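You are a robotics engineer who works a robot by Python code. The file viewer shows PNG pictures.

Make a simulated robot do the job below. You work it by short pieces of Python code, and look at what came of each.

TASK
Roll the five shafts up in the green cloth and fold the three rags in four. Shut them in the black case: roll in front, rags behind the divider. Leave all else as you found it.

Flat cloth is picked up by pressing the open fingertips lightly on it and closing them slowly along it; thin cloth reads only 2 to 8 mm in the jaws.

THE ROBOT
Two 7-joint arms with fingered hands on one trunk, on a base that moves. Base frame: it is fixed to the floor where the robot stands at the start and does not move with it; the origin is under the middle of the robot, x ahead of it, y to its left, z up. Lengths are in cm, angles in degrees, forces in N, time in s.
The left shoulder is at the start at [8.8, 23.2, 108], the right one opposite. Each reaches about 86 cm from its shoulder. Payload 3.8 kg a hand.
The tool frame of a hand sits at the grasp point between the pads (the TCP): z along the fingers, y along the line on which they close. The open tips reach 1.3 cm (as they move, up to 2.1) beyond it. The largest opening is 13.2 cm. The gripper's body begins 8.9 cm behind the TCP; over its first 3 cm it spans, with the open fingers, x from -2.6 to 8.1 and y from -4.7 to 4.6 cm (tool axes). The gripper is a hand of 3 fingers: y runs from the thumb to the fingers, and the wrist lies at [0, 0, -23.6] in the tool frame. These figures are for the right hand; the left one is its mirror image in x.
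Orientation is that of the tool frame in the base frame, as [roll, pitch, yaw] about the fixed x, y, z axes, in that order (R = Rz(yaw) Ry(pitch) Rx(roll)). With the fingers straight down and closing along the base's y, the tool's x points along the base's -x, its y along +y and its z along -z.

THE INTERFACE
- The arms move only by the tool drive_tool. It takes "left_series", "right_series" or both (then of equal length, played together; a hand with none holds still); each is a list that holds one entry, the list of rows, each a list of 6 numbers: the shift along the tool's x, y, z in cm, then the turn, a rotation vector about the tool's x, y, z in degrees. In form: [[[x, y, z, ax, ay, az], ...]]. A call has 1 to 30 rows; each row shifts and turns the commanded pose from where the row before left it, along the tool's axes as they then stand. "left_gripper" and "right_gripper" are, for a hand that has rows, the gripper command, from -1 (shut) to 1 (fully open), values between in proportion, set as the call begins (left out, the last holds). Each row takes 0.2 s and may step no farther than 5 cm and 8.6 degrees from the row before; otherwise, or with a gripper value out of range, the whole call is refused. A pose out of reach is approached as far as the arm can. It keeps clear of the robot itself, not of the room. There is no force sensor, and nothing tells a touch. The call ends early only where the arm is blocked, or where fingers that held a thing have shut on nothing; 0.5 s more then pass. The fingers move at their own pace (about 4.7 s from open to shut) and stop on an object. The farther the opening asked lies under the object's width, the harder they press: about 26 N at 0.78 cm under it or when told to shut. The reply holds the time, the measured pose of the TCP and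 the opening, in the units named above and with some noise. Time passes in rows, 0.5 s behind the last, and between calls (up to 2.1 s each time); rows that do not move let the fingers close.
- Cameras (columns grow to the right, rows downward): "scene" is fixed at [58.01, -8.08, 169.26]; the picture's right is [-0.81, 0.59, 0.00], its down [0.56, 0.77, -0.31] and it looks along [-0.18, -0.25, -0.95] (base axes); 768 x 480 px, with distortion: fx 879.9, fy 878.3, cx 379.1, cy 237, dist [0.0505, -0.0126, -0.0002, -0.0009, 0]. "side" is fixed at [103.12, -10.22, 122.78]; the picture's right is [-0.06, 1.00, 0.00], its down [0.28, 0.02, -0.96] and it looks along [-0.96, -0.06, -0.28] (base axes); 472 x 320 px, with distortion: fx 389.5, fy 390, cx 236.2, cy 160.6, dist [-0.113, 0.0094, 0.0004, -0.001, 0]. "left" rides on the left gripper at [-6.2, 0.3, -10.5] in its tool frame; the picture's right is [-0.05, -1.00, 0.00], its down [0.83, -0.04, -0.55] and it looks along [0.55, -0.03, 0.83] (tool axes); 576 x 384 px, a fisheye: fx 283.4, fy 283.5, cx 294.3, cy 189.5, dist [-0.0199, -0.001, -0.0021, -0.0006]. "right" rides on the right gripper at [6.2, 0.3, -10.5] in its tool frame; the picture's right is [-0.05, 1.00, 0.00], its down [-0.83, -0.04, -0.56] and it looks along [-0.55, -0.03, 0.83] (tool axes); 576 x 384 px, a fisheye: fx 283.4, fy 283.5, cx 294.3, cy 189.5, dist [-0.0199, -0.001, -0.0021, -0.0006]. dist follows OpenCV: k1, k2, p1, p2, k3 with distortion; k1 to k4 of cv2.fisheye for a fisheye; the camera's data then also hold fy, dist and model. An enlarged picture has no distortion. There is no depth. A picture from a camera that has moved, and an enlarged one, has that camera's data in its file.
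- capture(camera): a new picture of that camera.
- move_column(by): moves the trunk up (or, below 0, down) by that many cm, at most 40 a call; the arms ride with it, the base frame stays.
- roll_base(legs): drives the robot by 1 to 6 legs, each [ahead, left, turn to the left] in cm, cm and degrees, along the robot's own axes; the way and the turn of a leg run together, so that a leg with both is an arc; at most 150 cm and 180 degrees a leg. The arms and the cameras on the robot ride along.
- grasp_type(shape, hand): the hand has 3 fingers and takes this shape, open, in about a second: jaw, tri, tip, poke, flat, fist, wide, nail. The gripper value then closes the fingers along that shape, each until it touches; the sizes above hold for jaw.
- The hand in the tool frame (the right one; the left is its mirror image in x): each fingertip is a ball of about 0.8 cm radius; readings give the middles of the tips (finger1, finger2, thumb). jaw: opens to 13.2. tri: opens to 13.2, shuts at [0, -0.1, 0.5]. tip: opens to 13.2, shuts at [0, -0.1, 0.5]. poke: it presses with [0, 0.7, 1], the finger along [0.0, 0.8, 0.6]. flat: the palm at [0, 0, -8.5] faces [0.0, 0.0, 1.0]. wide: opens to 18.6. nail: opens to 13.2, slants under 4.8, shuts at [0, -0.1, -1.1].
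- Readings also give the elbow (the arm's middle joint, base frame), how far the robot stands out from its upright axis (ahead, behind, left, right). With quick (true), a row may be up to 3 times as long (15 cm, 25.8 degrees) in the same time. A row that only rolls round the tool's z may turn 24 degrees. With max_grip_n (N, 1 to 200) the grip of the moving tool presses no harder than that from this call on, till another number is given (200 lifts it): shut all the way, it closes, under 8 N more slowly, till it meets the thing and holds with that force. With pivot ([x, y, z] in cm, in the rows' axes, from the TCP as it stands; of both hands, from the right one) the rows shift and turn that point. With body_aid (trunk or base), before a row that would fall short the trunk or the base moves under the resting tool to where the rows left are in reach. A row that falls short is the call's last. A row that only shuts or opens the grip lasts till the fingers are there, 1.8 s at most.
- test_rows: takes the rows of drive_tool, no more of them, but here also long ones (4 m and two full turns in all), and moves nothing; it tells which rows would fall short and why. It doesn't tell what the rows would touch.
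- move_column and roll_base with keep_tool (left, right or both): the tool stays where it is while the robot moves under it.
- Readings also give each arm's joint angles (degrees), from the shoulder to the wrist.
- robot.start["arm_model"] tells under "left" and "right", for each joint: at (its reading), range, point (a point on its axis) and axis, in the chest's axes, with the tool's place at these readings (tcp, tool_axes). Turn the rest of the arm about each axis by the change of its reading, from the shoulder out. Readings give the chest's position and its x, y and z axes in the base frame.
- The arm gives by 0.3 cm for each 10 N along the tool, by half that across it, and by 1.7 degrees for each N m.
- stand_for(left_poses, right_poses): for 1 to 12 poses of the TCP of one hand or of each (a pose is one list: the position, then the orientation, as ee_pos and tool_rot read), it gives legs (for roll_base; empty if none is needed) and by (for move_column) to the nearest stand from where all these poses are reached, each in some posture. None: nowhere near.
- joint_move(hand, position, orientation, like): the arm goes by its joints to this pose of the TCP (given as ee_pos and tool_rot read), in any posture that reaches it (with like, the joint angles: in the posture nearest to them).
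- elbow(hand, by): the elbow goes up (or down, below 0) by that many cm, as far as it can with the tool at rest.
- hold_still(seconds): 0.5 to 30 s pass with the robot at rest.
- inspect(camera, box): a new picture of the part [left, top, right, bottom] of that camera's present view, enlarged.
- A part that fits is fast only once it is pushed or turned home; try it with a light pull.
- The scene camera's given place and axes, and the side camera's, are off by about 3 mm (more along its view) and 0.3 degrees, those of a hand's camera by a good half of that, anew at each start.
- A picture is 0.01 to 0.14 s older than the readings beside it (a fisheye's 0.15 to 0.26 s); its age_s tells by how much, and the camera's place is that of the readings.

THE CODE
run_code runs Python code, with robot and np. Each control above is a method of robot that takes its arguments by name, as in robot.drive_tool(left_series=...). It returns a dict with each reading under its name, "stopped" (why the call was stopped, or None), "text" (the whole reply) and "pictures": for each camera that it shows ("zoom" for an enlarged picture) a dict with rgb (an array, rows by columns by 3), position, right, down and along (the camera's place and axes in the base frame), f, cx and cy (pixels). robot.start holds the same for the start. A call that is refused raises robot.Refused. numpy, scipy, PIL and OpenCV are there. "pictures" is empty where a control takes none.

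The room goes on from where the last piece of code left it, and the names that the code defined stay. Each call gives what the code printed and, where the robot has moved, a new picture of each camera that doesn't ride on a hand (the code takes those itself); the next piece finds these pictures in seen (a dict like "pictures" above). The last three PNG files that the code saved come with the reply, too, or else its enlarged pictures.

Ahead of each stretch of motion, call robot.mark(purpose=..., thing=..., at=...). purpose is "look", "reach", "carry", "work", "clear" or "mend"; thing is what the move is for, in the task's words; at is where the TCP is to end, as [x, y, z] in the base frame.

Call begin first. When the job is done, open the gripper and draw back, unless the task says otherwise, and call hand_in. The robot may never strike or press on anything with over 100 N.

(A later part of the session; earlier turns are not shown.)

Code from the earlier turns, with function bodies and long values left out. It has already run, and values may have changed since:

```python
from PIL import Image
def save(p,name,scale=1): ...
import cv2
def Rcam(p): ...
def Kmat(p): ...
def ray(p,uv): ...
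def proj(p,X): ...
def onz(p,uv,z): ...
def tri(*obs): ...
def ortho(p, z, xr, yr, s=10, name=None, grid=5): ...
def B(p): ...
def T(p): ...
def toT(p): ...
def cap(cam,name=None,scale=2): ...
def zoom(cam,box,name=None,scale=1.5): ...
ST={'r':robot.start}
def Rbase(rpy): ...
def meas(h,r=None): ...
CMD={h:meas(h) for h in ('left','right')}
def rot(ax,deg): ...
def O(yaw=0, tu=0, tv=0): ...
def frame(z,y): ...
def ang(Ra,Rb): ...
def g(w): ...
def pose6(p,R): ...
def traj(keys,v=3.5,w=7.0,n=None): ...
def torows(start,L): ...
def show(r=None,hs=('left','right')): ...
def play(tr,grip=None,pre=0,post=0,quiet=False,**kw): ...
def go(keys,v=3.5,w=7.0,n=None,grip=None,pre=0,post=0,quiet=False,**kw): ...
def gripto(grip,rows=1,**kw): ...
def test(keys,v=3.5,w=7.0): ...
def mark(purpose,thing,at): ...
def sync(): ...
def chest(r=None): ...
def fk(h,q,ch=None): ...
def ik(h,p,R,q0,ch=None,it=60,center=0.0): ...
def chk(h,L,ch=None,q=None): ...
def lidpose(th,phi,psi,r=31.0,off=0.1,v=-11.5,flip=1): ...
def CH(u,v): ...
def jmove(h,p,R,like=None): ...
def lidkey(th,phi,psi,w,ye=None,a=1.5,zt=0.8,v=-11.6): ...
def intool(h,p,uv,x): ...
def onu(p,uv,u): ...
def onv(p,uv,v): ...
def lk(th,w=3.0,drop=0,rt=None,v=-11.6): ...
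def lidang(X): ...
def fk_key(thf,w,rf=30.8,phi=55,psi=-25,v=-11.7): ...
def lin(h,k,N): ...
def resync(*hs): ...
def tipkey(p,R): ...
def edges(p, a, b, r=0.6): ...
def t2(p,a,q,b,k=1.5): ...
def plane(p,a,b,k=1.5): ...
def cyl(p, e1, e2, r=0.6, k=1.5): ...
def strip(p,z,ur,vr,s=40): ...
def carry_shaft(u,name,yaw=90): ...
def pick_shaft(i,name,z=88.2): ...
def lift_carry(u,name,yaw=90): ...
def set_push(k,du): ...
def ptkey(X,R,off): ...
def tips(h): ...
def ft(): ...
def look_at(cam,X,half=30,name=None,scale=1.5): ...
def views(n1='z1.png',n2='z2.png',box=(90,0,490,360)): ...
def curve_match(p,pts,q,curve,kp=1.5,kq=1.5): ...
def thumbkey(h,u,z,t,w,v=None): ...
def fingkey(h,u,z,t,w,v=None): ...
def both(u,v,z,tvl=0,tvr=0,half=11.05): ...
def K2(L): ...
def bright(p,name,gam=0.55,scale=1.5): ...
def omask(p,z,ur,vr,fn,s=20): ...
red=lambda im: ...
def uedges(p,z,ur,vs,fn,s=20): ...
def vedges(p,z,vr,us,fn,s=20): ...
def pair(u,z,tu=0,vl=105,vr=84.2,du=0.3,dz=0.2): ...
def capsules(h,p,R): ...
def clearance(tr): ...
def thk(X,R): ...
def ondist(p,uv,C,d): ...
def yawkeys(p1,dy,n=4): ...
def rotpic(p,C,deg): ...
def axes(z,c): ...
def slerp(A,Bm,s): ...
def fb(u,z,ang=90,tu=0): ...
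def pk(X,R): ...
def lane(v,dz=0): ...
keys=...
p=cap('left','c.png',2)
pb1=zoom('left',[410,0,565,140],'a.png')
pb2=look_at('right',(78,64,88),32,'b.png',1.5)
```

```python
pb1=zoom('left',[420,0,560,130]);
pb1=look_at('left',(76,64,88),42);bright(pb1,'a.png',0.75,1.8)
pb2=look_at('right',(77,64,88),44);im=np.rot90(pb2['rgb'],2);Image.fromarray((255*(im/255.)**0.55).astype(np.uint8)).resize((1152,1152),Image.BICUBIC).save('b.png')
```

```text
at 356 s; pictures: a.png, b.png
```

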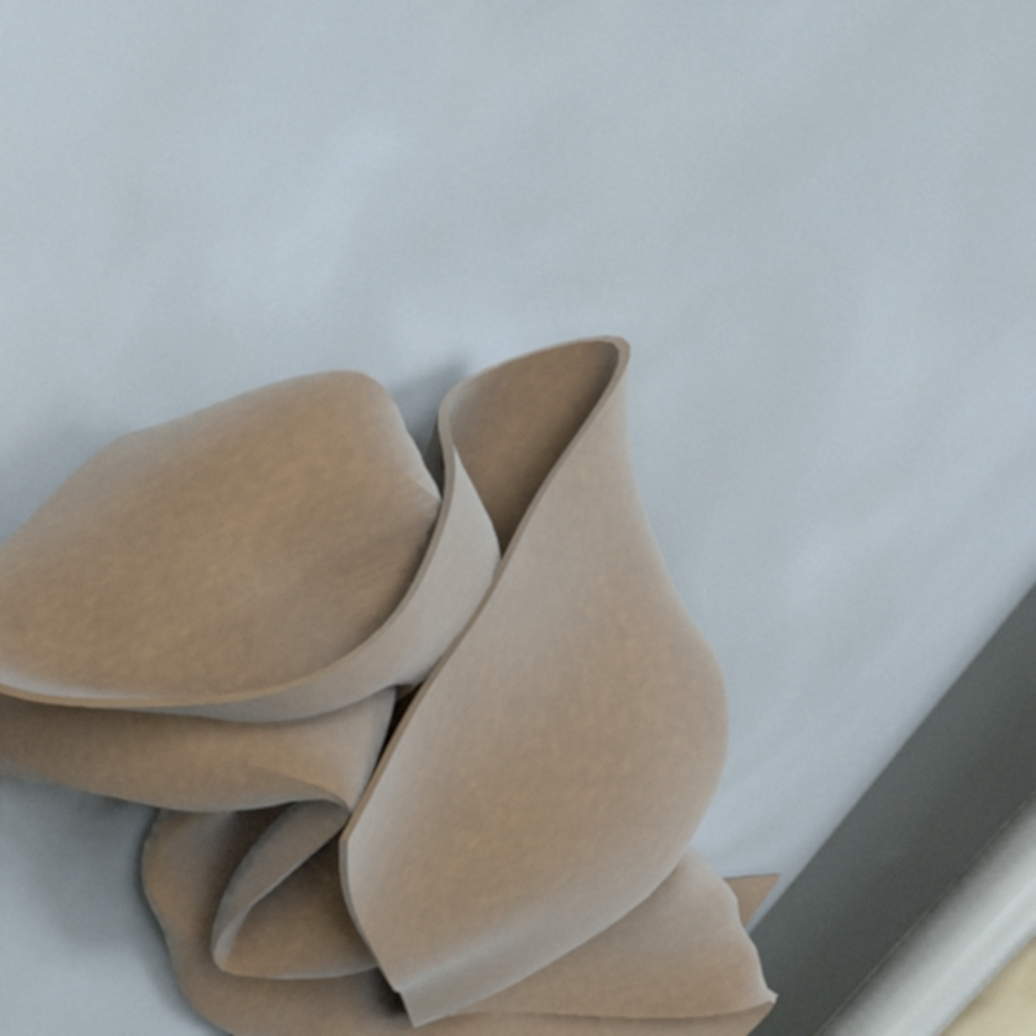

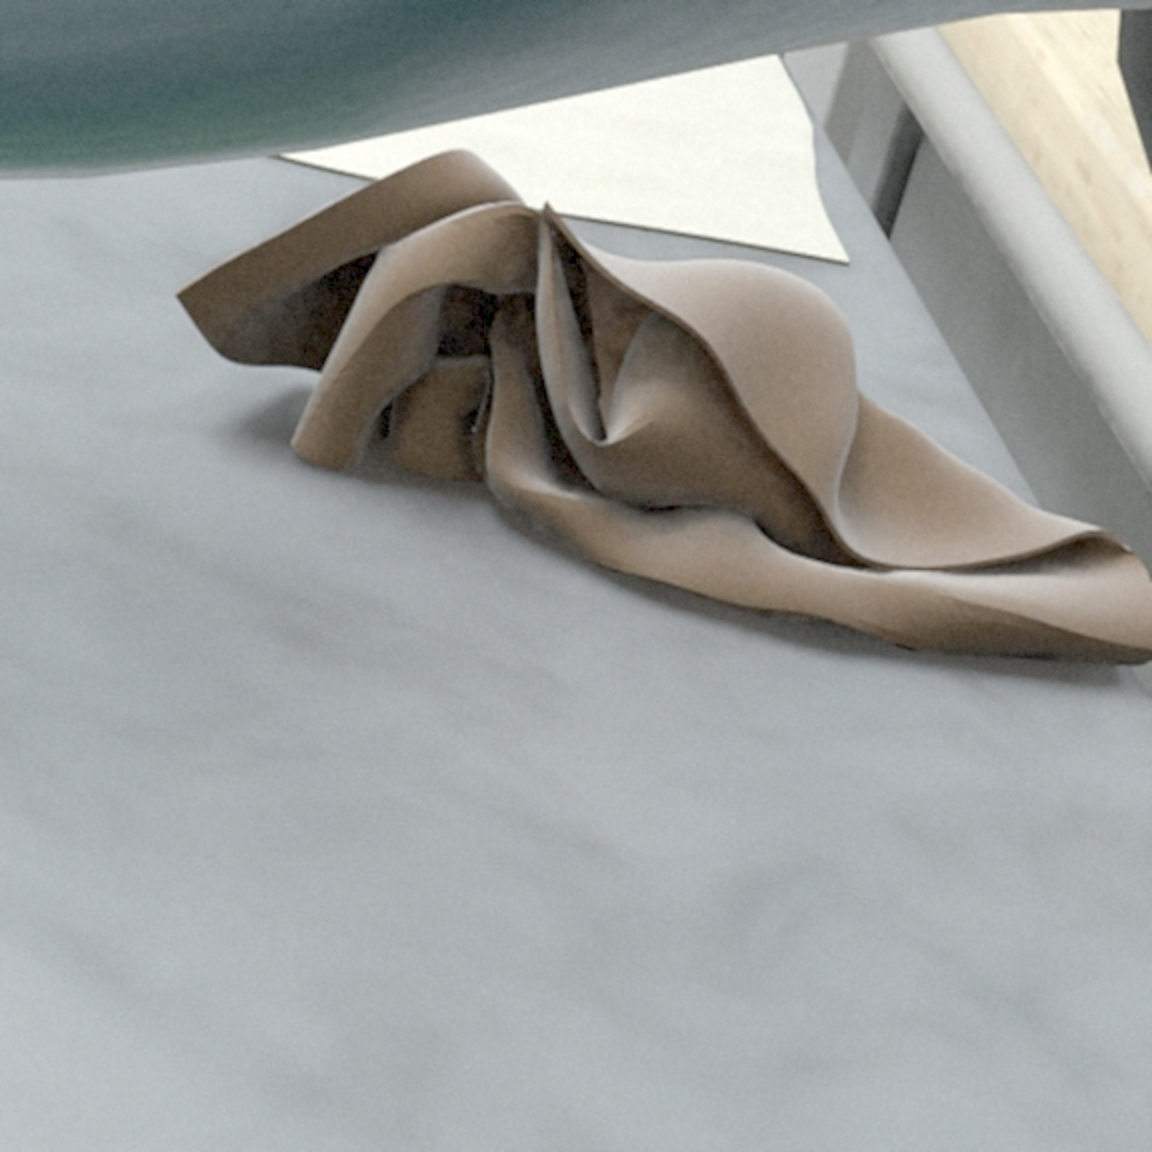

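```python
def r180(x,y,k=2): return (575.5-x/k,575.5-y/k)
print('B',tri((pb1,(345/1.8,840/1.8)),(pb2,r180(548,205))))
pb3=look_at('left',(72,63,88),62);bright(pb3,'a.png',0.75,2)
def epi(p,uv,q,zs=(86,88,90,92,94)):
    return [(z,onz(p,uv,z).round(1),(proj(q,onz(p,uv,z))[0]).round(0)) for z in zs]
# draw epipolar lines from the right view into the left view
im=np.ascontiguousarray(np.array(Image.open('a.png')))
for nm,(x,y) in dict(A=(178,295),B=(548,205),e1=(460,150),e2=(225,360),e3=(690,330),e4=(850,560),C=(1095,530)).items():
    o,d=ray(pb2,r180(x,y));P=[o+d*s for s in np.linspace(60,110,60)]
    uv=proj(pb3,np.array(P))*2
    for a,b in zip(uv[:-1],uv[1:]): cv2.line(im,tuple(int(t) for t in a),tuple(int(t) for t in b),(255,0,0),1)
    i=np.argmin(abs(uv[:,1]-300));cv2.putText(im,nm,tuple(int(t) for t in uv[i]),0,0.6,(255,0,0),2)
Image.fromarray(im).save('a.png')
```

```text
B (array([75.15, 61.34, 91.59]), [0.4, 0.4])
at 356 s; pictures: a.png
```

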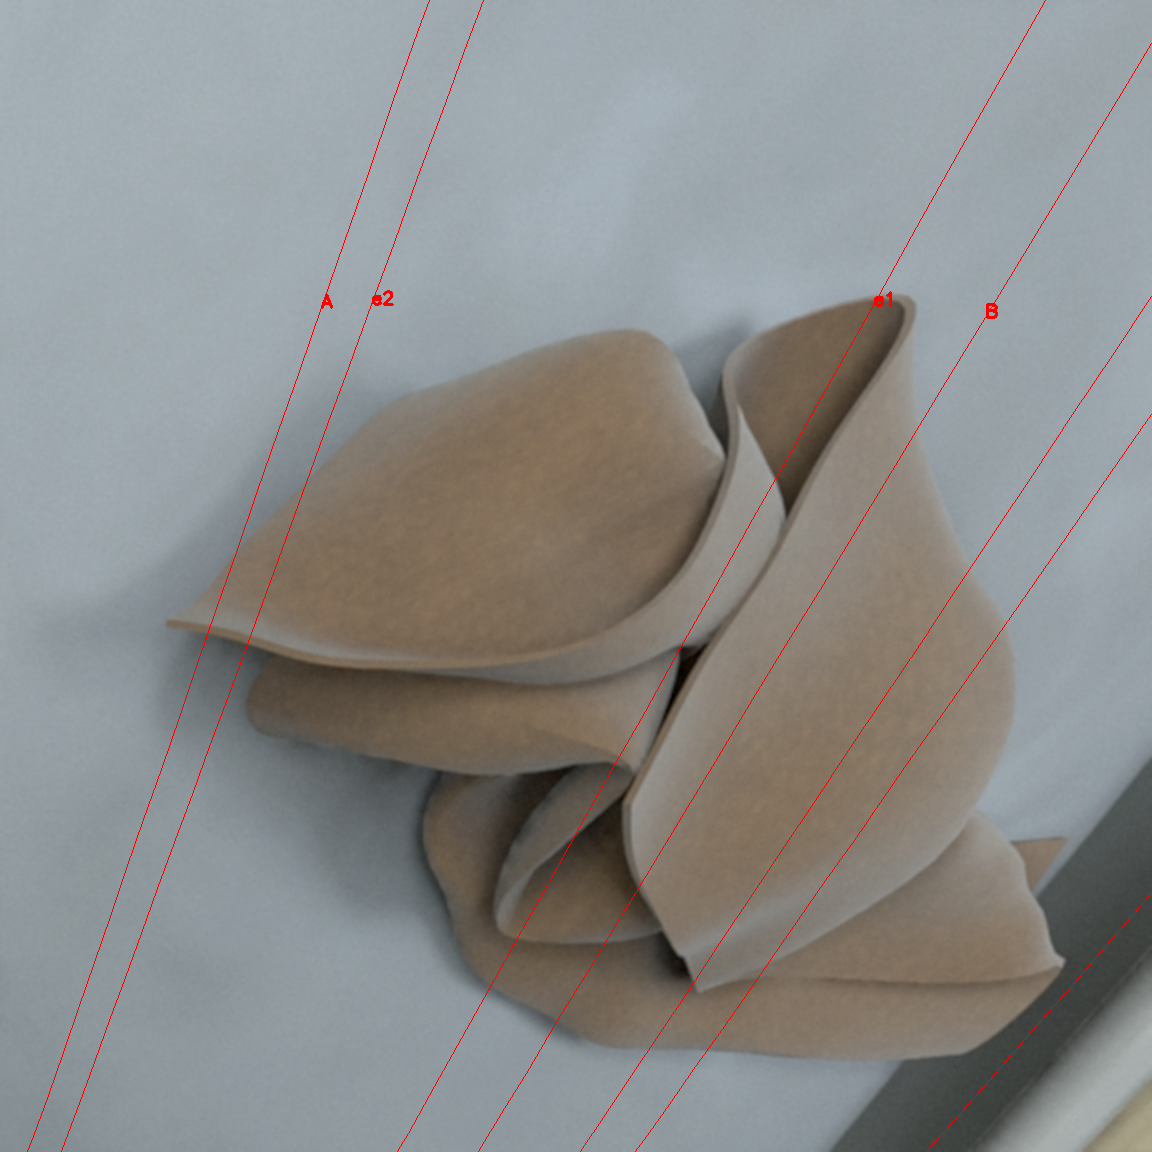

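```python
print('A',tri((pb3,(167/2,623/2)),(pb2,r180(178,295))))
# correct the right view's small pointing offset using A and B
from scipy.optimize import least_squares
obs=[((167,623),(178,295)),((628,803),(548,205))]
def res(d): 
    out=[]
    for a,b in obs:
        o1,d1=ray(pb3,(a[0]/2,a[1]/2));o2,d2=ray(pb2,r180(b[0]+d[0],b[1]))
        n=np.cross(d1,d2);out.append((o2-o1)@n/np.linalg.norm(n))
    return out
s=least_squares(res,[0.]);dx=s.x[0];print(dx,s.fun)
def curve(pl,pr):
    # match points of left polyline to the right polyline by epipolar constraint
    pr=np.array(pr,float);S=np.concatenate([np.linspace(a,b,30) for a,b in zip(pr[:-1],pr[1:])])
    for a in pl:
        best=min(((tri((pb3,(a[0]/2,a[1]/2)),(pb2,r180(b[0]+dx,b[1])))) for b in S),key=lambda t:t[1][0])
        print(a,best)
print('edge AB');curve([(167,623),(250,640),(350,662),(480,664),(600,632),(670,585),(720,480)],[(178,295),(300,222),(440,153),(465,150),(520,200)])
print('edge 2');curve([(167,623),(235,555),(310,475),(390,403)],[(178,295),(210,345),(235,363),(320,370)])
print('edge BC');curve([(628,803),(635,875),(680,955),(697,990)],[(548,205),(590,265),(690,330),(760,430),(820,510),(860,560)])
```

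```text
A (array([67.59, 63.27, 88.49]), [0.36, 0.36])
-37.14599833875142 [-0.09  0.1 ]
edge AB
(167, 623) (array([67.16, 63.27, 88.58]), [0.01, 0.01])
(250, 640) (array([68.29, 63.13, 89.4 ]), [0.02, 0.02])
(350, 662) (array([69.63, 62.95, 90.36]), [0.01, 0.01])
(480, 664) (array([71.22, 63.07, 91.21]), [0.02, 0.02])
(600, 632) (array([72.51, 63.6 , 91.73]), [0.0, 0.0])
(670, 585) (array([73.31, 64.23, 91.61]), [0.0, 0.0])
(720, 480) (array([73.41, 65.49, 91.35]), [0.0, 0.0])
edge 2
(167, 623) (array([67.23, 63.27, 88.39]), [0.0, 0.0])
(235, 555) (array([68.64, 64.34, 87.14]), [0.0, 0.0])
(310, 475) (array([69.69, 65.55, 86.73]), [0.0, 0.0])
(390, 403) (array([70.79, 66.6 , 86.44]), [0.01, 0.01])
edge BC
(628, 803) (array([74.6 , 61.36, 91.7 ]), [0.05, 0.05])
(635, 875) (array([76.03, 60.2 , 90.99]), [0.0, 0.0])
(680, 955) (array([78.88, 58.72, 89.89]), [0.0, 0.0])
(697, 990) (array([81.41, 57.72, 88.21]), [0.0, 0.0])
at 356 s; pictures: none, as the robot has not moved
```

```python
for h in ('left','right'): print(h,[j['range'] for j in robot.start['arm_model'][h]['joints']] if 'joints' in robot.start['arm_model'][h] else robot.start['arm_model'][h])
U=lambda x:np.array(x,float)/np.linalg.norm(x)
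A0=np.array([67.3,63.3,88.5]);eAB=U([4,-.2,2.7]);e2=U([2.5,2.3,-1.9]);nA=U(np.cross(eAB,e2))
PA=A0+1.5*eAB+1.4*e2;print(PA,nA)
def Rzy(z,y):
    z=U(z);y=U(np.array(y)-z*(z@np.array(y)));return np.stack([np.cross(y,z),y,z],1)
for h in ('right','left'):
  for sg in (1,-1):
    for z in ([.45,.62,-.64],[.55,.4,-.73],[.5,.2,-.84],[.7,.3,-.65]):
        R=Rzy(z,sg*nA);q=ST['r'][h+'_joint angles']
        for t in np.linspace(0.1,1,10):
            p0,R0=CMD[h];q,e,el=ik(h,p0+(PA-p0)*t,slerp(R0,R,t),q,None,center=1)
        print(h,sg,z,q.round(0),'e %.1f'%e,el.round(0))
```

```text
left {'at': [142.48, 44.55, -84.13, 80.93, -62.73, 96.37, -22.4], 'range': [[-66.0, 170.0], [-23.0, 147.0], [-147.0, 147.0], [2.0, 144.0], [-164.0, 164.0], [-115.0, 115.0], [-172.0, 172.0]], 'point': [[2.0, 17.39, 0.0], [3.24, 23.21, 3.49], [8.47, 25.44, 11.32], [21.26, 27.79, 30.0], [25.42, 20.14, 34.87], [31.09, 1.5, 40.34], [33.63, 1.5, 35.47]], 'axis': [[0.0, -0.9553, -0.2955], [-0.7932, -0.18, 0.5818], [-0.5409, -0.2309, -0.8088], [0.8176, 0.0812, -0.57], [-0.28, 0.9211, -0.2705], [0.8218, 0.3757, 0.4284], [-0.4621, -0.0005, 0.8868]], 'slides': [False, False, False, False, False, False, False], 'tcp': [42.01, 1.51, 19.38], 'tool_axes': [[-0.8868, 0.0058, -0.4621], [0.005, 1.0, 0.0031], [0.4621, 0.0005, -0.8868]]}
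right {'at': [151.97, -7.89, 93.4, 119.96, 58.05, 99.81, 5.9], 'range': [[-66.0, 170.0], [-23.0, 147.0], [-147.0, 147.0], [2.0, 144.0], [-164.0, 164.0], [-115.0, 115.0], [-172.0, 172.0]], 'point': [[2.0, -17.39, 0.0], [2.96, -23.16, 3.67], [7.08, -16.96, 9.84], [17.42, -4.74, 26.02], [18.93, -13.55, 30.43], [19.04, -33.39, 34.45], [21.61, -33.4, 29.59]], 'axis': [[0.0, -0.9553, 0.2955], [0.8827, -0.1389, -0.4489], [0.4256, 0.6412, 0.6386], [0.8693, -0.0938, -0.4853], [0.0051, -0.9801, 0.1986], [0.8794, 0.0989, 0.4658], [0.4683, -0.0027, -0.8836]], 'slides': [False, False, False, False, False, False, False], 'tcp': [30.1, -33.45, 13.57], 'tool_axes': [[-0.8836, 0.0039, -0.4683], [0.0047, 1.0, -0.0006], [0.4683, -0.0027, -0.8836]]}
[69.44 64.07 88.66] [-0.32  0.79  0.53]
right 1 [0.45, 0.62, -0.64] [ 113.   -1.  -61.   46. -124.   47.  155.] e 0.0 [ 46.  23. 102.]
right 1 [0.55, 0.4, -0.73] [ 127.  -11.  -77.   29. -113.   52.  161.] e 0.0 [ 42.  29. 107.]
right 1 [0.5, 0.2, -0.84] [ 131.  -16.  -82.   17. -103.   62.  154.] e 4.1 [ 36.  33. 107.]
right 1 [0.7, 0.3, -0.65] [ 124.  -15.  -71.   30. -136.   58.  172.] e 1.6 [ 40.  30. 105.]
right -1 [0.45, 0.62, -0.64] [ 124.    2.  -85.   47. -104.   36.  -17.] e 0.0 [ 46.  23. 107.]
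right -1 [0.55, 0.4, -0.73] [ 130.  -10.  -87.   29. -102.   49.  -17.] e 0.0 [ 42.  29. 108.]
right -1 [0.5, 0.2, -0.84] [132. -21. -87.   9. -94.  60. -31.] e 3.3 [ 40.  30. 109.]
right -1 [0.7, 0.3, -0.65] [ 131.  -14.  -94.   30. -113.   51.    2.] e 0.0 [ 40.  30. 108.]
left 1 [0.45, 0.62, -0.64] [ 125.   68. -104.  108. -124.   93.  -11.] e 0.0 [ 43.  72. 115.]
left 1 [0.55, 0.4, -0.73] [ 114.   80.  -89.  114. -127.   82.  -20.] e 0.0 [ 38.  78. 113.]
left 1 [0.5, 0.2, -0.84] [ 107.   85.  -78.  110. -114.   73.  -31.] e 0.0 [ 36.  80. 112.]
left 1 [0.7, 0.3, -0.65] [ 102.   86.  -80.  121. -139.   76.  -21.] e 0.0 [ 35.  80. 111.]
left -1 [0.45, 0.62, -0.64] [ 109.   69.  -83.  108. -132.  102.  162.] e 0.0 [ 43.  74. 110.]
left -1 [0.55, 0.4, -0.73] [  94.   77.  -63.  114. -132.   91.  153.] e 0.0 [ 38.  78. 107.]
left -1 [0.5, 0.2, -0.84] [  94.   83.  -61.  110. -117.   79.  146.] e 0.0 [ 36.  80. 109.]
left -1 [0.7, 0.3, -0.65] [  73.   77.  -41.  120. -144.   86.  145.] e 0.0 [ 35.  81. 102.]
at 356 s; pictures: none, as the robot has not moved
```

```python
print('N');curve([(250,690),(262,730),(350,752),(450,772),(520,772),(630,770)],[(293,447),(320,380),(360,290),(385,248),(440,215),(500,203),(535,210)])
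print('N low');curve([(262,730),(350,752),(450,772)],[(300,458),(345,470),(375,420),(400,380),(435,350),(440,290),(495,295)])
for z in ([.45,.45,-.77],[.4,.3,-.87]):
  for y in (nA,[-.33,.87,.35]):
    R=Rzy(z,y);P=A0+1.6*eAB+1.0*e2
    print('z',z,'x',R[:,0].round(2),'y',R[:,1].round(2),'P',P.round(1))
    for w in (2.6,0):
        print('  ',w,[ (P+R@np.array(t)).round(1) for t in ([0,-w/2-.88,0],[1.2,w/2+.8,0],[-1.2,w/2+.8,0])])
```

```text
N
(250, 690) (array([70.21, 62.31, 86.47]), [0.0, 0.0])
(262, 730) (array([70.28, 61.72, 87.33]), [0.0, 0.0])
(350, 752) (array([70.86, 61.62, 89.46]), [0.0, 0.0])
(450, 772) (array([71.86, 61.54, 90.88]), [0.01, 0.01])
(520, 772) (array([72.73, 61.65, 91.29]), [0.01, 0.01])
(630, 770) (array([74.42, 61.82, 91.49]), [0.0, 0.0])
N low
(262, 730) (array([70.87, 61.65, 86.25]), [0.01, 0.01])
(350, 752) (array([71.98, 61.5 , 87.68]), [0.0, 0.0])
(450, 772) (array([72.7 , 61.45, 89.69]), [0.0, 0.0])
z [0.45, 0.45, -0.77] x [-0.86 -0.01 -0.51] y [-0.23  0.89  0.38] P [69.3 63.8 88.9]
   2.6 [array([69.8, 61.9, 88.1]), array([67.7, 65.7, 89.1]), array([69.8, 65.7, 90.3])]
   0 [array([69.5, 63. , 88.6]), array([68. , 64.5, 88.6]), array([70.1, 64.5, 89.8])]
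z [0.45, 0.45, -0.77] x [-0.83 -0.1  -0.54] y [-0.32  0.89  0.33] P [69.3 63.8 88.9]
   2.6 [array([70. , 61.9, 88.2]), array([67.6, 65.6, 88.9]), array([69.6, 65.8, 90.3])]
   0 [array([69.5, 63. , 88.6]), array([68. , 64.4, 88.5]), array([70. , 64.7, 89.8])]
z [0.4, 0.3, -0.87] x [-0.9  -0.07 -0.44] y [-0.19  0.95  0.24] P [69.3 63.8 88.9]
   2.6 [array([69.7, 61.7, 88.4]), array([67.8, 65.7, 88.9]), array([69.9, 65.9, 89.9])]
   0 [array([69.4, 63. , 88.7]), array([68. , 64.5, 88.6]), array([70.2, 64.7, 89.6])]
z [0.4, 0.3, -0.87] x [-0.88 -0.15 -0.46] y [-0.27  0.94  0.2 ] P [69.3 63.8 88.9]
   2.6 [array([69.8, 61.8, 88.5]), array([67.7, 65.6, 88.8]), array([69.8, 66. , 89.9])]
   0 [array([69.5, 63. , 88.7]), array([68. , 64.4, 88.5]), array([70.1, 64.8, 89.6])]
at 356 s; pictures: none, as the robot has not moved
```

```python
RA=Rzy([.42,.38,-.82],[-.3,.92,.28]);PA=A0+1.5*eAB+1.5*e2;TA=PA-0.5*RA[:,2]
pre=TA-5*RA[:,2];print(TA,pre)
keys={'left':[(pre,RA)]}
chk('left',keys['left']+[(TA,RA)])
r=test(keys)
if 'every row' in r['text']:
    mark('reach','brown rag',TA)
    r=go(keys,v=3,w=8,grip={'left':2.7})
    pc1=zoom('left',[130,30,450,290]);bright(pc1,'a.png',0.75,1.8)
```

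```text
[69.29 63.93 89.02] [67.19 62.03 93.13]
left [67.19 62.03 93.13] [ 123.   79.  -89.  111. -110.   89.  -17.] e 0.0 elb [ 39.  76. 116.]
left [69.29 63.93 89.02] [ 117.   78.  -89.  107. -115.   84.  -18.] e 0.0 elb [ 39.  77. 114.]
14 rows: every row is in reach
left fingertips at the last pose, as now bent (base frame): [[75.5, 55.4, 94.0], [73.4, 55.4, 92.8], [75.3, 50.2, 92.0]]
left p [67.16 62.   93.08] err [-0.03 -0.03 -0.05] aerr 0.2 w 2.84 q [123.5, 78.8, -89.2, 111.3, -110.4, 89.1, -16.4] elb [ 39.  76. 116.]
t 359.0 stopped None chest [ 13.12  29.98 106.42]
at 359 s; pictures: scene, side, a.png
```

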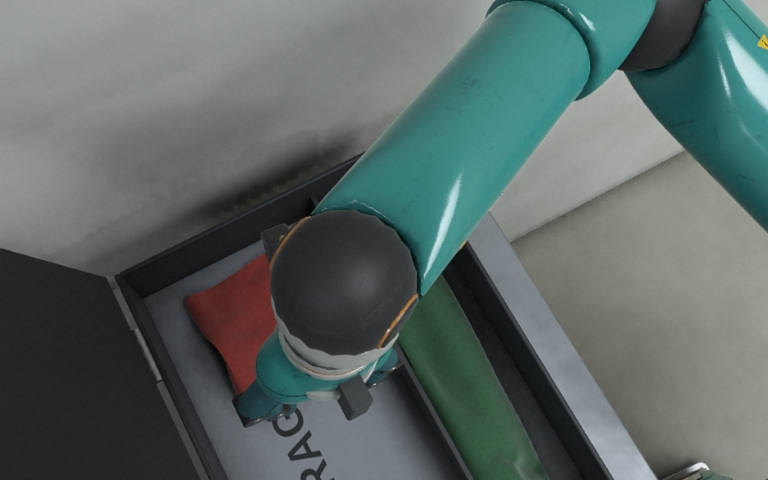

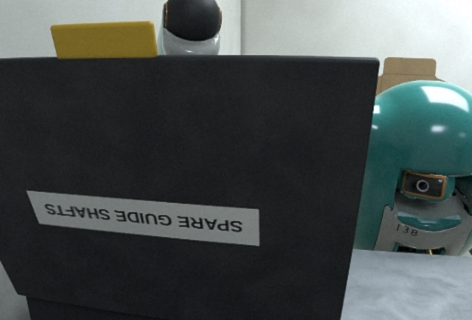

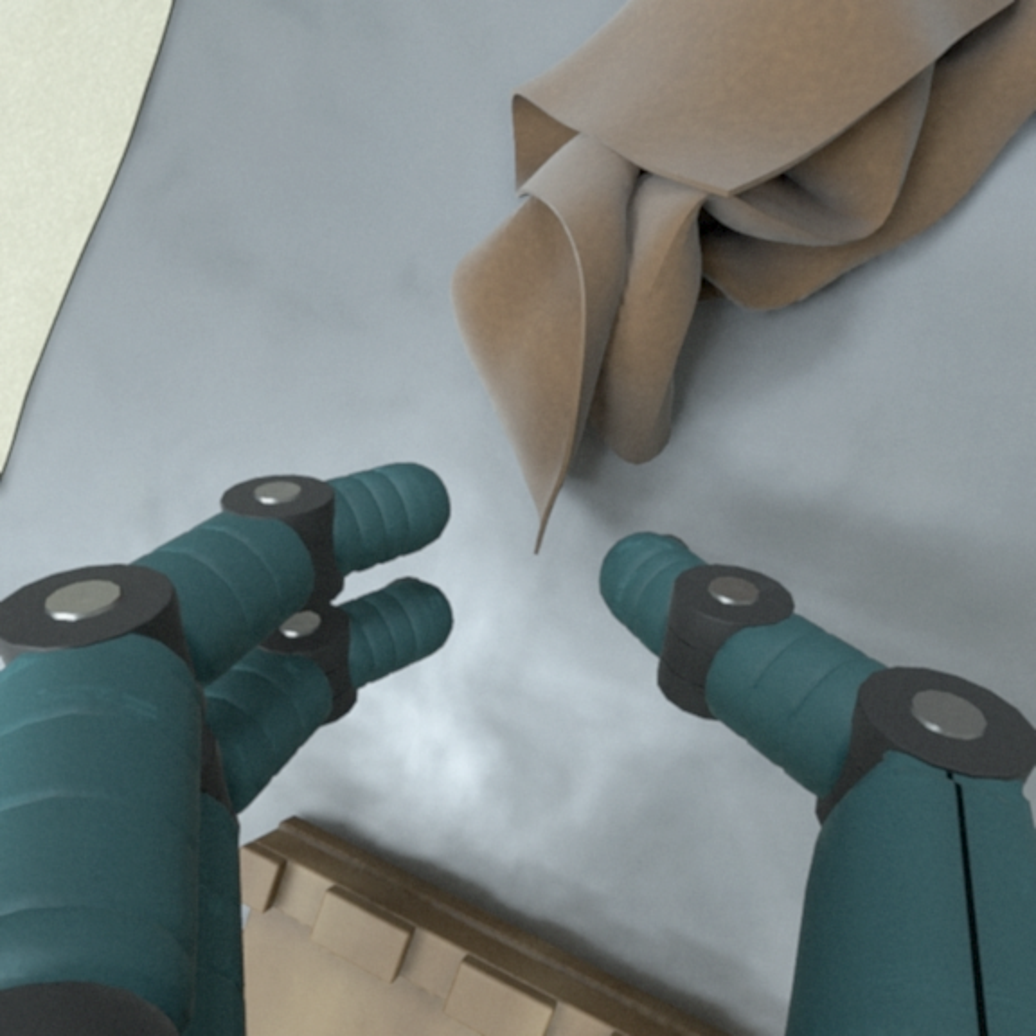

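```python
def t3(a,b): return tri((pb3,(a[0]/2,a[1]/2)),(pc1,(b[0]/1.8,b[1]/1.8)))
print('A',t3((167,623),(537,553)));print('B',t3((628,803),(730,193)));print('N',t3((252,712),(638,462)))
im=np.ascontiguousarray(np.array(Image.open('a.png')))
for t in ([0,-2.28,.4],[1.2,2.2,.5],[-1.2,2.2,.5],[0,0,.5]):
    X=TA+RA@np.array(t);uv=proj(pc1,X)[0]*1.8;rr=0.8/np.linalg.norm(X-pc1['position'])*pc1['f']*1.8
    cv2.circle(im,(int(uv[0]),int(uv[1])),int(rr) if t[1] else 3,(255,0,0),1)
    X=pre+RA@np.array(t);uv=proj(pc1,X)[0]*1.8;rr=0.8/np.linalg.norm(X-pc1['position'])*pc1['f']*1.8
    cv2.circle(im,(int(uv[0]),int(uv[1])),int(rr) if t[1] else 3,(255,255,0),1)
Image.fromarray(im).save('a.png')
```

```text
A (array([67.56, 63.43, 87.92]), [0.19, 0.19])
B (array([74.85, 61.44, 91.48]), [0.14, 0.14])
N (array([70.65, 62.12, 86.27]), [0.21, 0.21])
at 359 s; pictures: a.png
```

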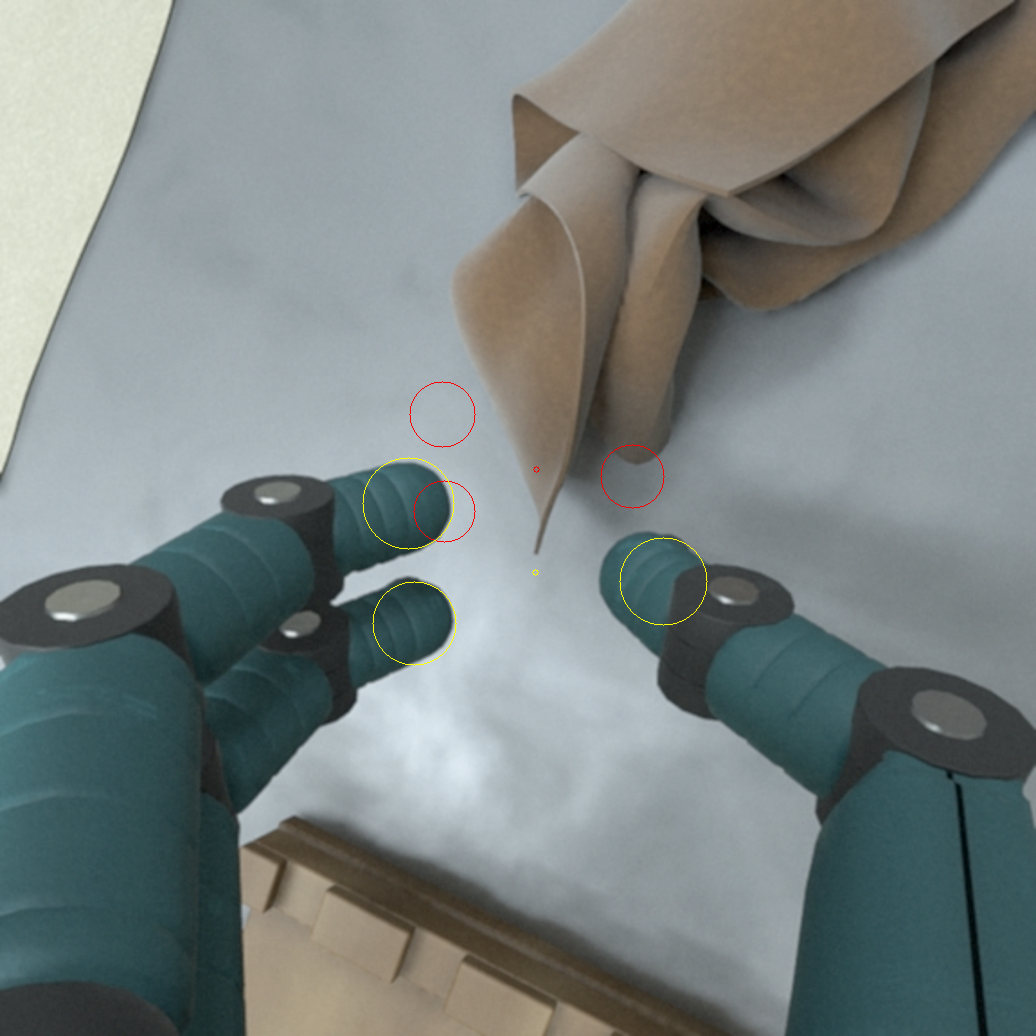

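```python
TA2=TA+np.array([.35,.15,-.4])
mark('reach','brown rag',TA2)
r=go({'left':[(TA2,RA)]},v=1.3)
pc2=zoom('left',[130,30,450,290]);bright(pc2,'a.png',0.75,1.5)
```

```text
left p [69.63 64.01 88.6 ] err [-0.01 -0.08 -0.02] aerr 0.3 w 2.84 q [119.8, 77.7, -93.1, 106.2, -114.3, 81.7, -17.9] elb [ 39.  76. 114.]
t 360.5 stopped None chest [ 13.12  29.98 106.33]
at 360 s; pictures: scene, side, a.png
```

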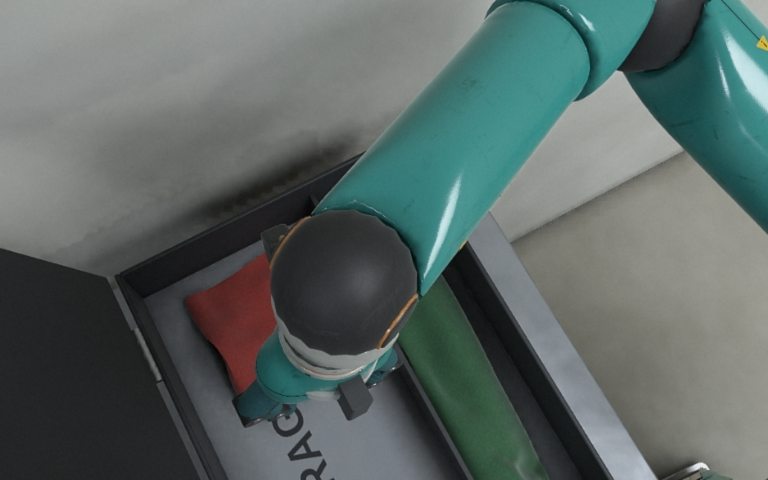

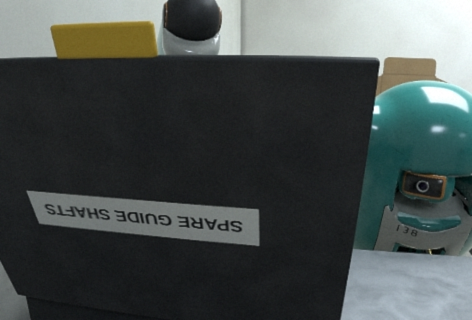

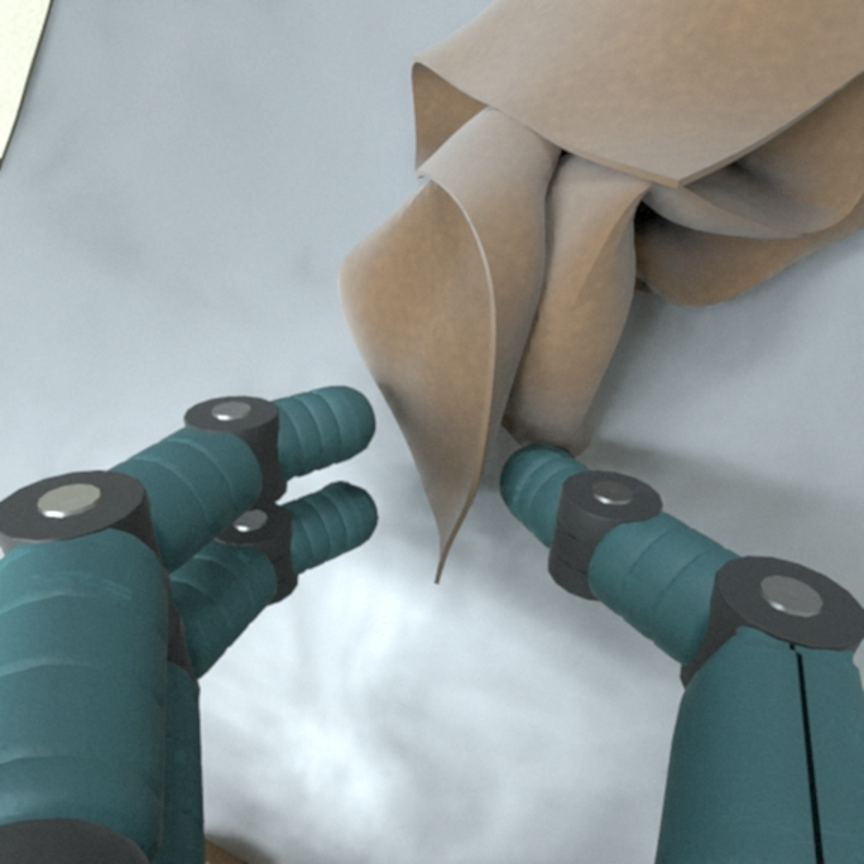

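```python
r=gripto({'left':0},rows=8,max_grip_n=6)
pc3=zoom('left',[130,30,450,290]);bright(pc3,'a.png',0.75,1.3)
RW=rot('z',-30)@O(90,0,65)
kl=[((69,62,95),slerp(RA,O(-20,20,10),.5)),((68,56,105),O(-35,22,5)),((66,46,114),O(-70,24,0)),((62,39,119),O(-90,25,0))]
kr=[((57,-8,103.5),slerp(CMD['right'][1],RW,.15)),((55,0,104),slerp(CMD['right'][1],RW,.45)),((53,8,104),slerp(CMD['right'][1],RW,.8)),((52,13,103),RW)]
chk('left',kl);chk('right',kr)
keys={'left':kl,'right':kr};print(clearance(traj(keys,2.5,8)))
```

```text
left p [69.63 64.01 88.59] err [-0.01 -0.08 -0.03] aerr 0.3 w 0.0 q [119.8, 77.7, -93.1, 106.3, -114.4, 81.6, -17.9] elb [ 39.  76. 114.]
t 363.8 stopped None chest [ 13.12  29.98 106.33]
left [69 62 95] [ 123.   80.  -84.  104. -103.   86.  -41.] e 0.0 elb [ 38.  77. 116.]
left [ 68  56 105] [133.  77. -79.  96. -88.  92. -76.] e 0.0 elb [ 39.  75. 119.]
left [ 66  46 114] [ 144.   66.  -77.   89.  -81.   97. -104.] e 0.0 elb [ 41.  69. 124.]
left [ 62  39 119] [ 152.   57.  -75.   86.  -78.  102. -116.] e 0.0 elb [ 41.  64. 128.]
right [ 57.   -8.  103.5] [117. 104. -66. 101. -67.  95.  34.] e 0.0 elb [ 27. -23. 116.]
right [ 55   0 104] [103. 111. -54. 112. -52.  75.  45.] e 0.0 elb [ 23. -24. 117.]
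right [ 53   8 104] [ 96. 120. -57. 128. -35.  43.  45.] e 0.0 elb [ 18. -24. 118.]
right [ 52  13 103] [ 91. 121. -60. 139. -23.  20.  37.] e 0.0 elb [ 18. -24. 118.]
[54.3 53.6 52.8 52.1 51.2 50.3 49.3 47.1 44.6 42.  39.6 37.2 34.9 32.6 30.5 28.6 27.1]
at 364 s; pictures: scene, side, a.png
```

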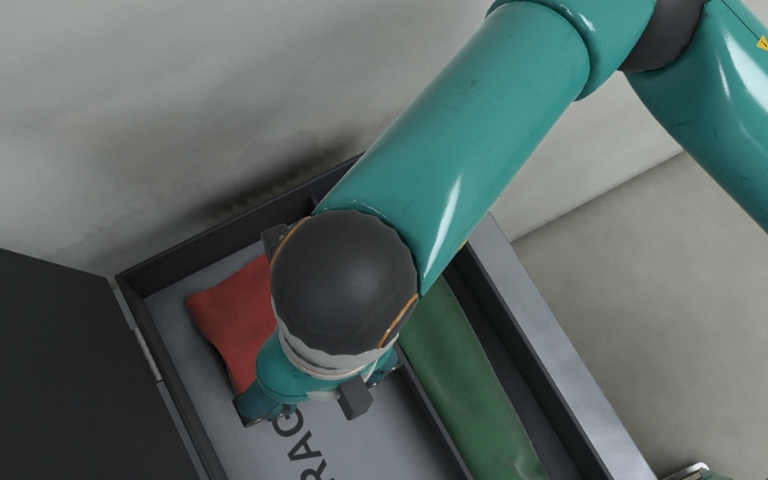

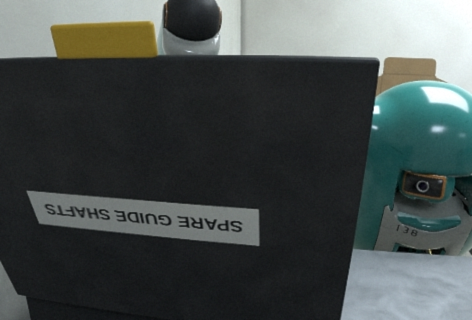

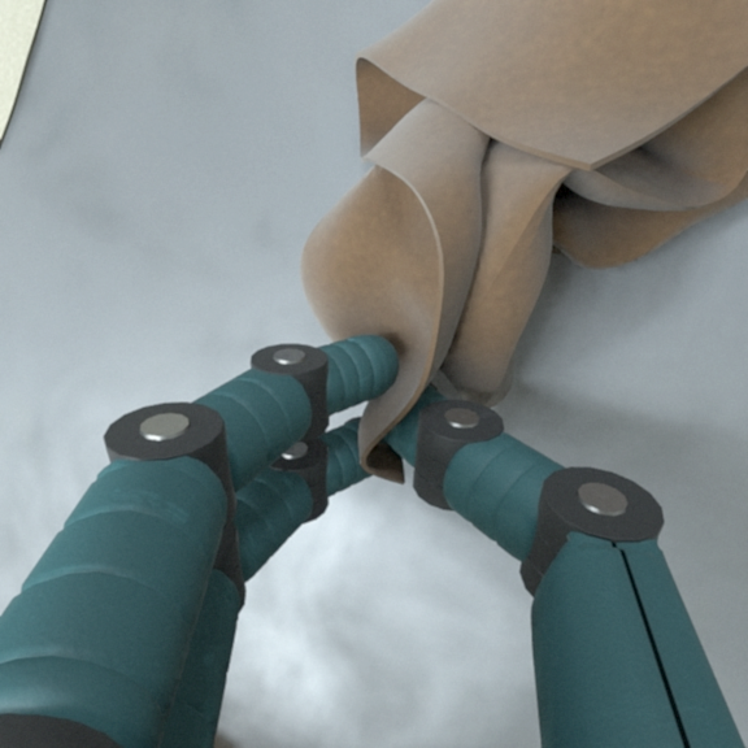

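```python
RW=rot('z',-22)@O(90,0,62)
kr=[((58,-8,103.5),slerp(CMD['right'][1],RW,.15)),((58,1,104),slerp(CMD['right'][1],RW,.45)),((57.5,10,104),slerp(CMD['right'][1],RW,.8)),((57,16,103),RW)]
chk('right',kr)
keys={'left':kl,'right':kr};r=test(keys,2.2,8)
if 'every row' in r['text']:
    mark('work','brown rag',kl[-1][0])
    r=go({'left':kl[:2],'right':kr[:2]},v=[1.5,2.2],w=8)
    pd1=zoom('left',[60,0,520,300]);bright(pd1,'a.png',0.75,1.4)
    pd2=cap('right');im=np.rot90(pd2['rgb'],2);Image.fromarray((255*(im/255.)**0.65).astype(np.uint8)).resize((1152,768),Image.BICUBIC).save('b.png')
```

```text
right [ 58.   -8.  103.5] [119. 101. -68.  98. -68.  96.  32.] e 0.0 elb [ 28. -23. 117.]
right [ 58   1 104] [109. 102. -59. 105. -55.  80.  44.] e 0.0 elb [ 28. -23. 116.]
right [ 57.5  10.  104. ] [ 97. 105. -53. 116. -43.  53.  49.] e 0.0 elb [ 26. -24. 115.]
right [ 57  16 103] [ 88. 103. -49. 125. -42.  33.  52.] e 0.0 elb [ 27. -24. 114.]
19 rows: every row is in reach
left fingertips at the last pose, as now bent (base frame): [[67.0, 29.2, 118.5], [67.3, 31.6, 118.6], [66.1, 30.6, 118.1]]
right fingertips at the last pose, as now bent (base frame): [[56.5, 9.4, 101.7], [57.0, 10.4, 103.8], [60.8, 7.5, 102.8]]
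left p [ 67.92  55.89 105.  ] err [-0.08 -0.11  0.  ] aerr 0.2 w 0.0 q [134.7, 77.0, -81.5, 96.7, -87.1, 90.4, -75.2] elb [ 39.  75. 120.]
right p [ 57.94   0.98 104.02] err [-0.06 -0.02  0.02] aerr 0.3 w 3.02 q [136.4, 103.0, -89.4, 105.0, -53.3, 77.1, 41.3] elb [ 27. -23. 118.]
t 366.3 stopped None chest [ 13.1   29.98 106.45]
at 367 s; pictures: scene, side, a.png, b.png
```

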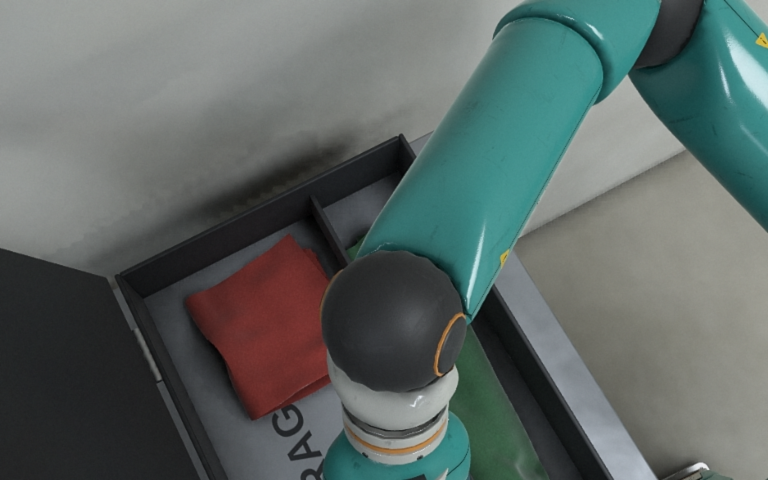

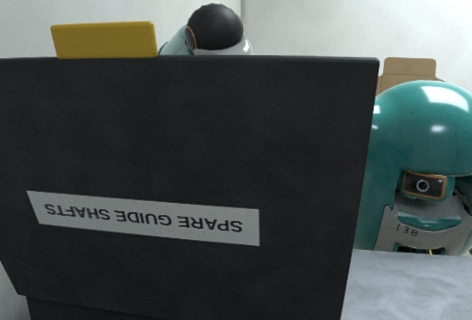

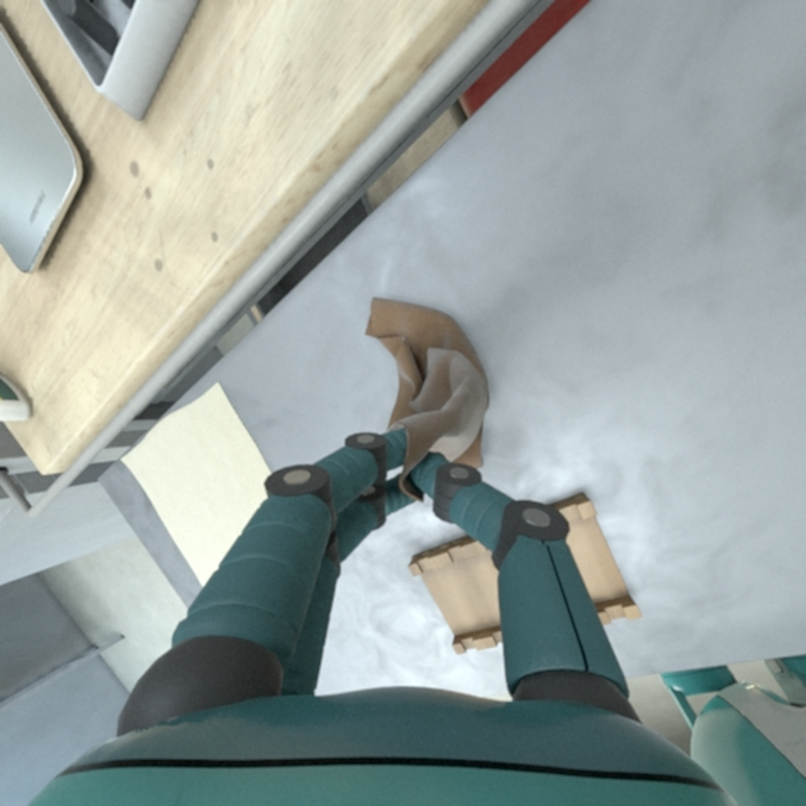

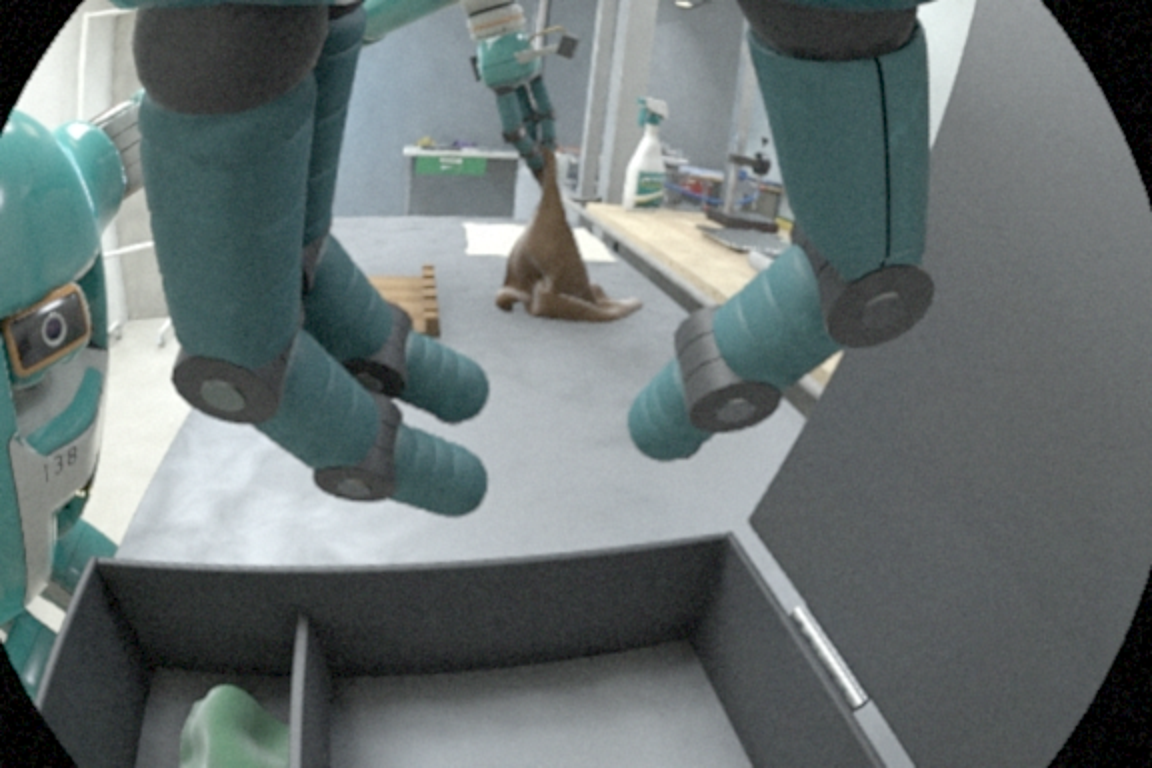

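```python
kl2=[((66.5,47,115),O(-65,24,0)),((62,40,121),O(-90,27,0))]
r=go({'left':kl2,'right':kr[2:]},v=[2.2,1.8],w=8,post=2)
def rv(p,name,gam=0.65,s=1.6):
    im=np.rot90(p['rgb'],2);Image.fromarray((255*(im/255.)**gam).astype(np.uint8)).resize((int(im.shape[1]*s),int(im.shape[0]*s)),Image.BICUBIC).save(name)
pd1=zoom('left',[180,90,420,300]);bright(pd1,'a.png',0.75,1.4)
pd2=zoom('right',[100,40,480,384]);rv(pd2,'b.png',s=1.8)
```

```text
left p [ 61.96  39.98 120.99] err [-0.04 -0.02 -0.01] aerr 0.2 w 0.0 q [152.5, 57.4, -73.0, 85.2, -79.7, 104.3, -117.5] elb [ 41.  64. 128.]
right p [ 56.92  15.9  103.03] err [-0.08 -0.1   0.03] aerr 0.4 w 3.02 q [124.8, 104.8, -90.5, 126.2, -36.6, 30.0, 45.4] elb [ 27. -23. 116.]
t 370.0 stopped None chest [ 13.12  29.99 106.34]
at 371 s; pictures: scene, side, a.png, b.png
```

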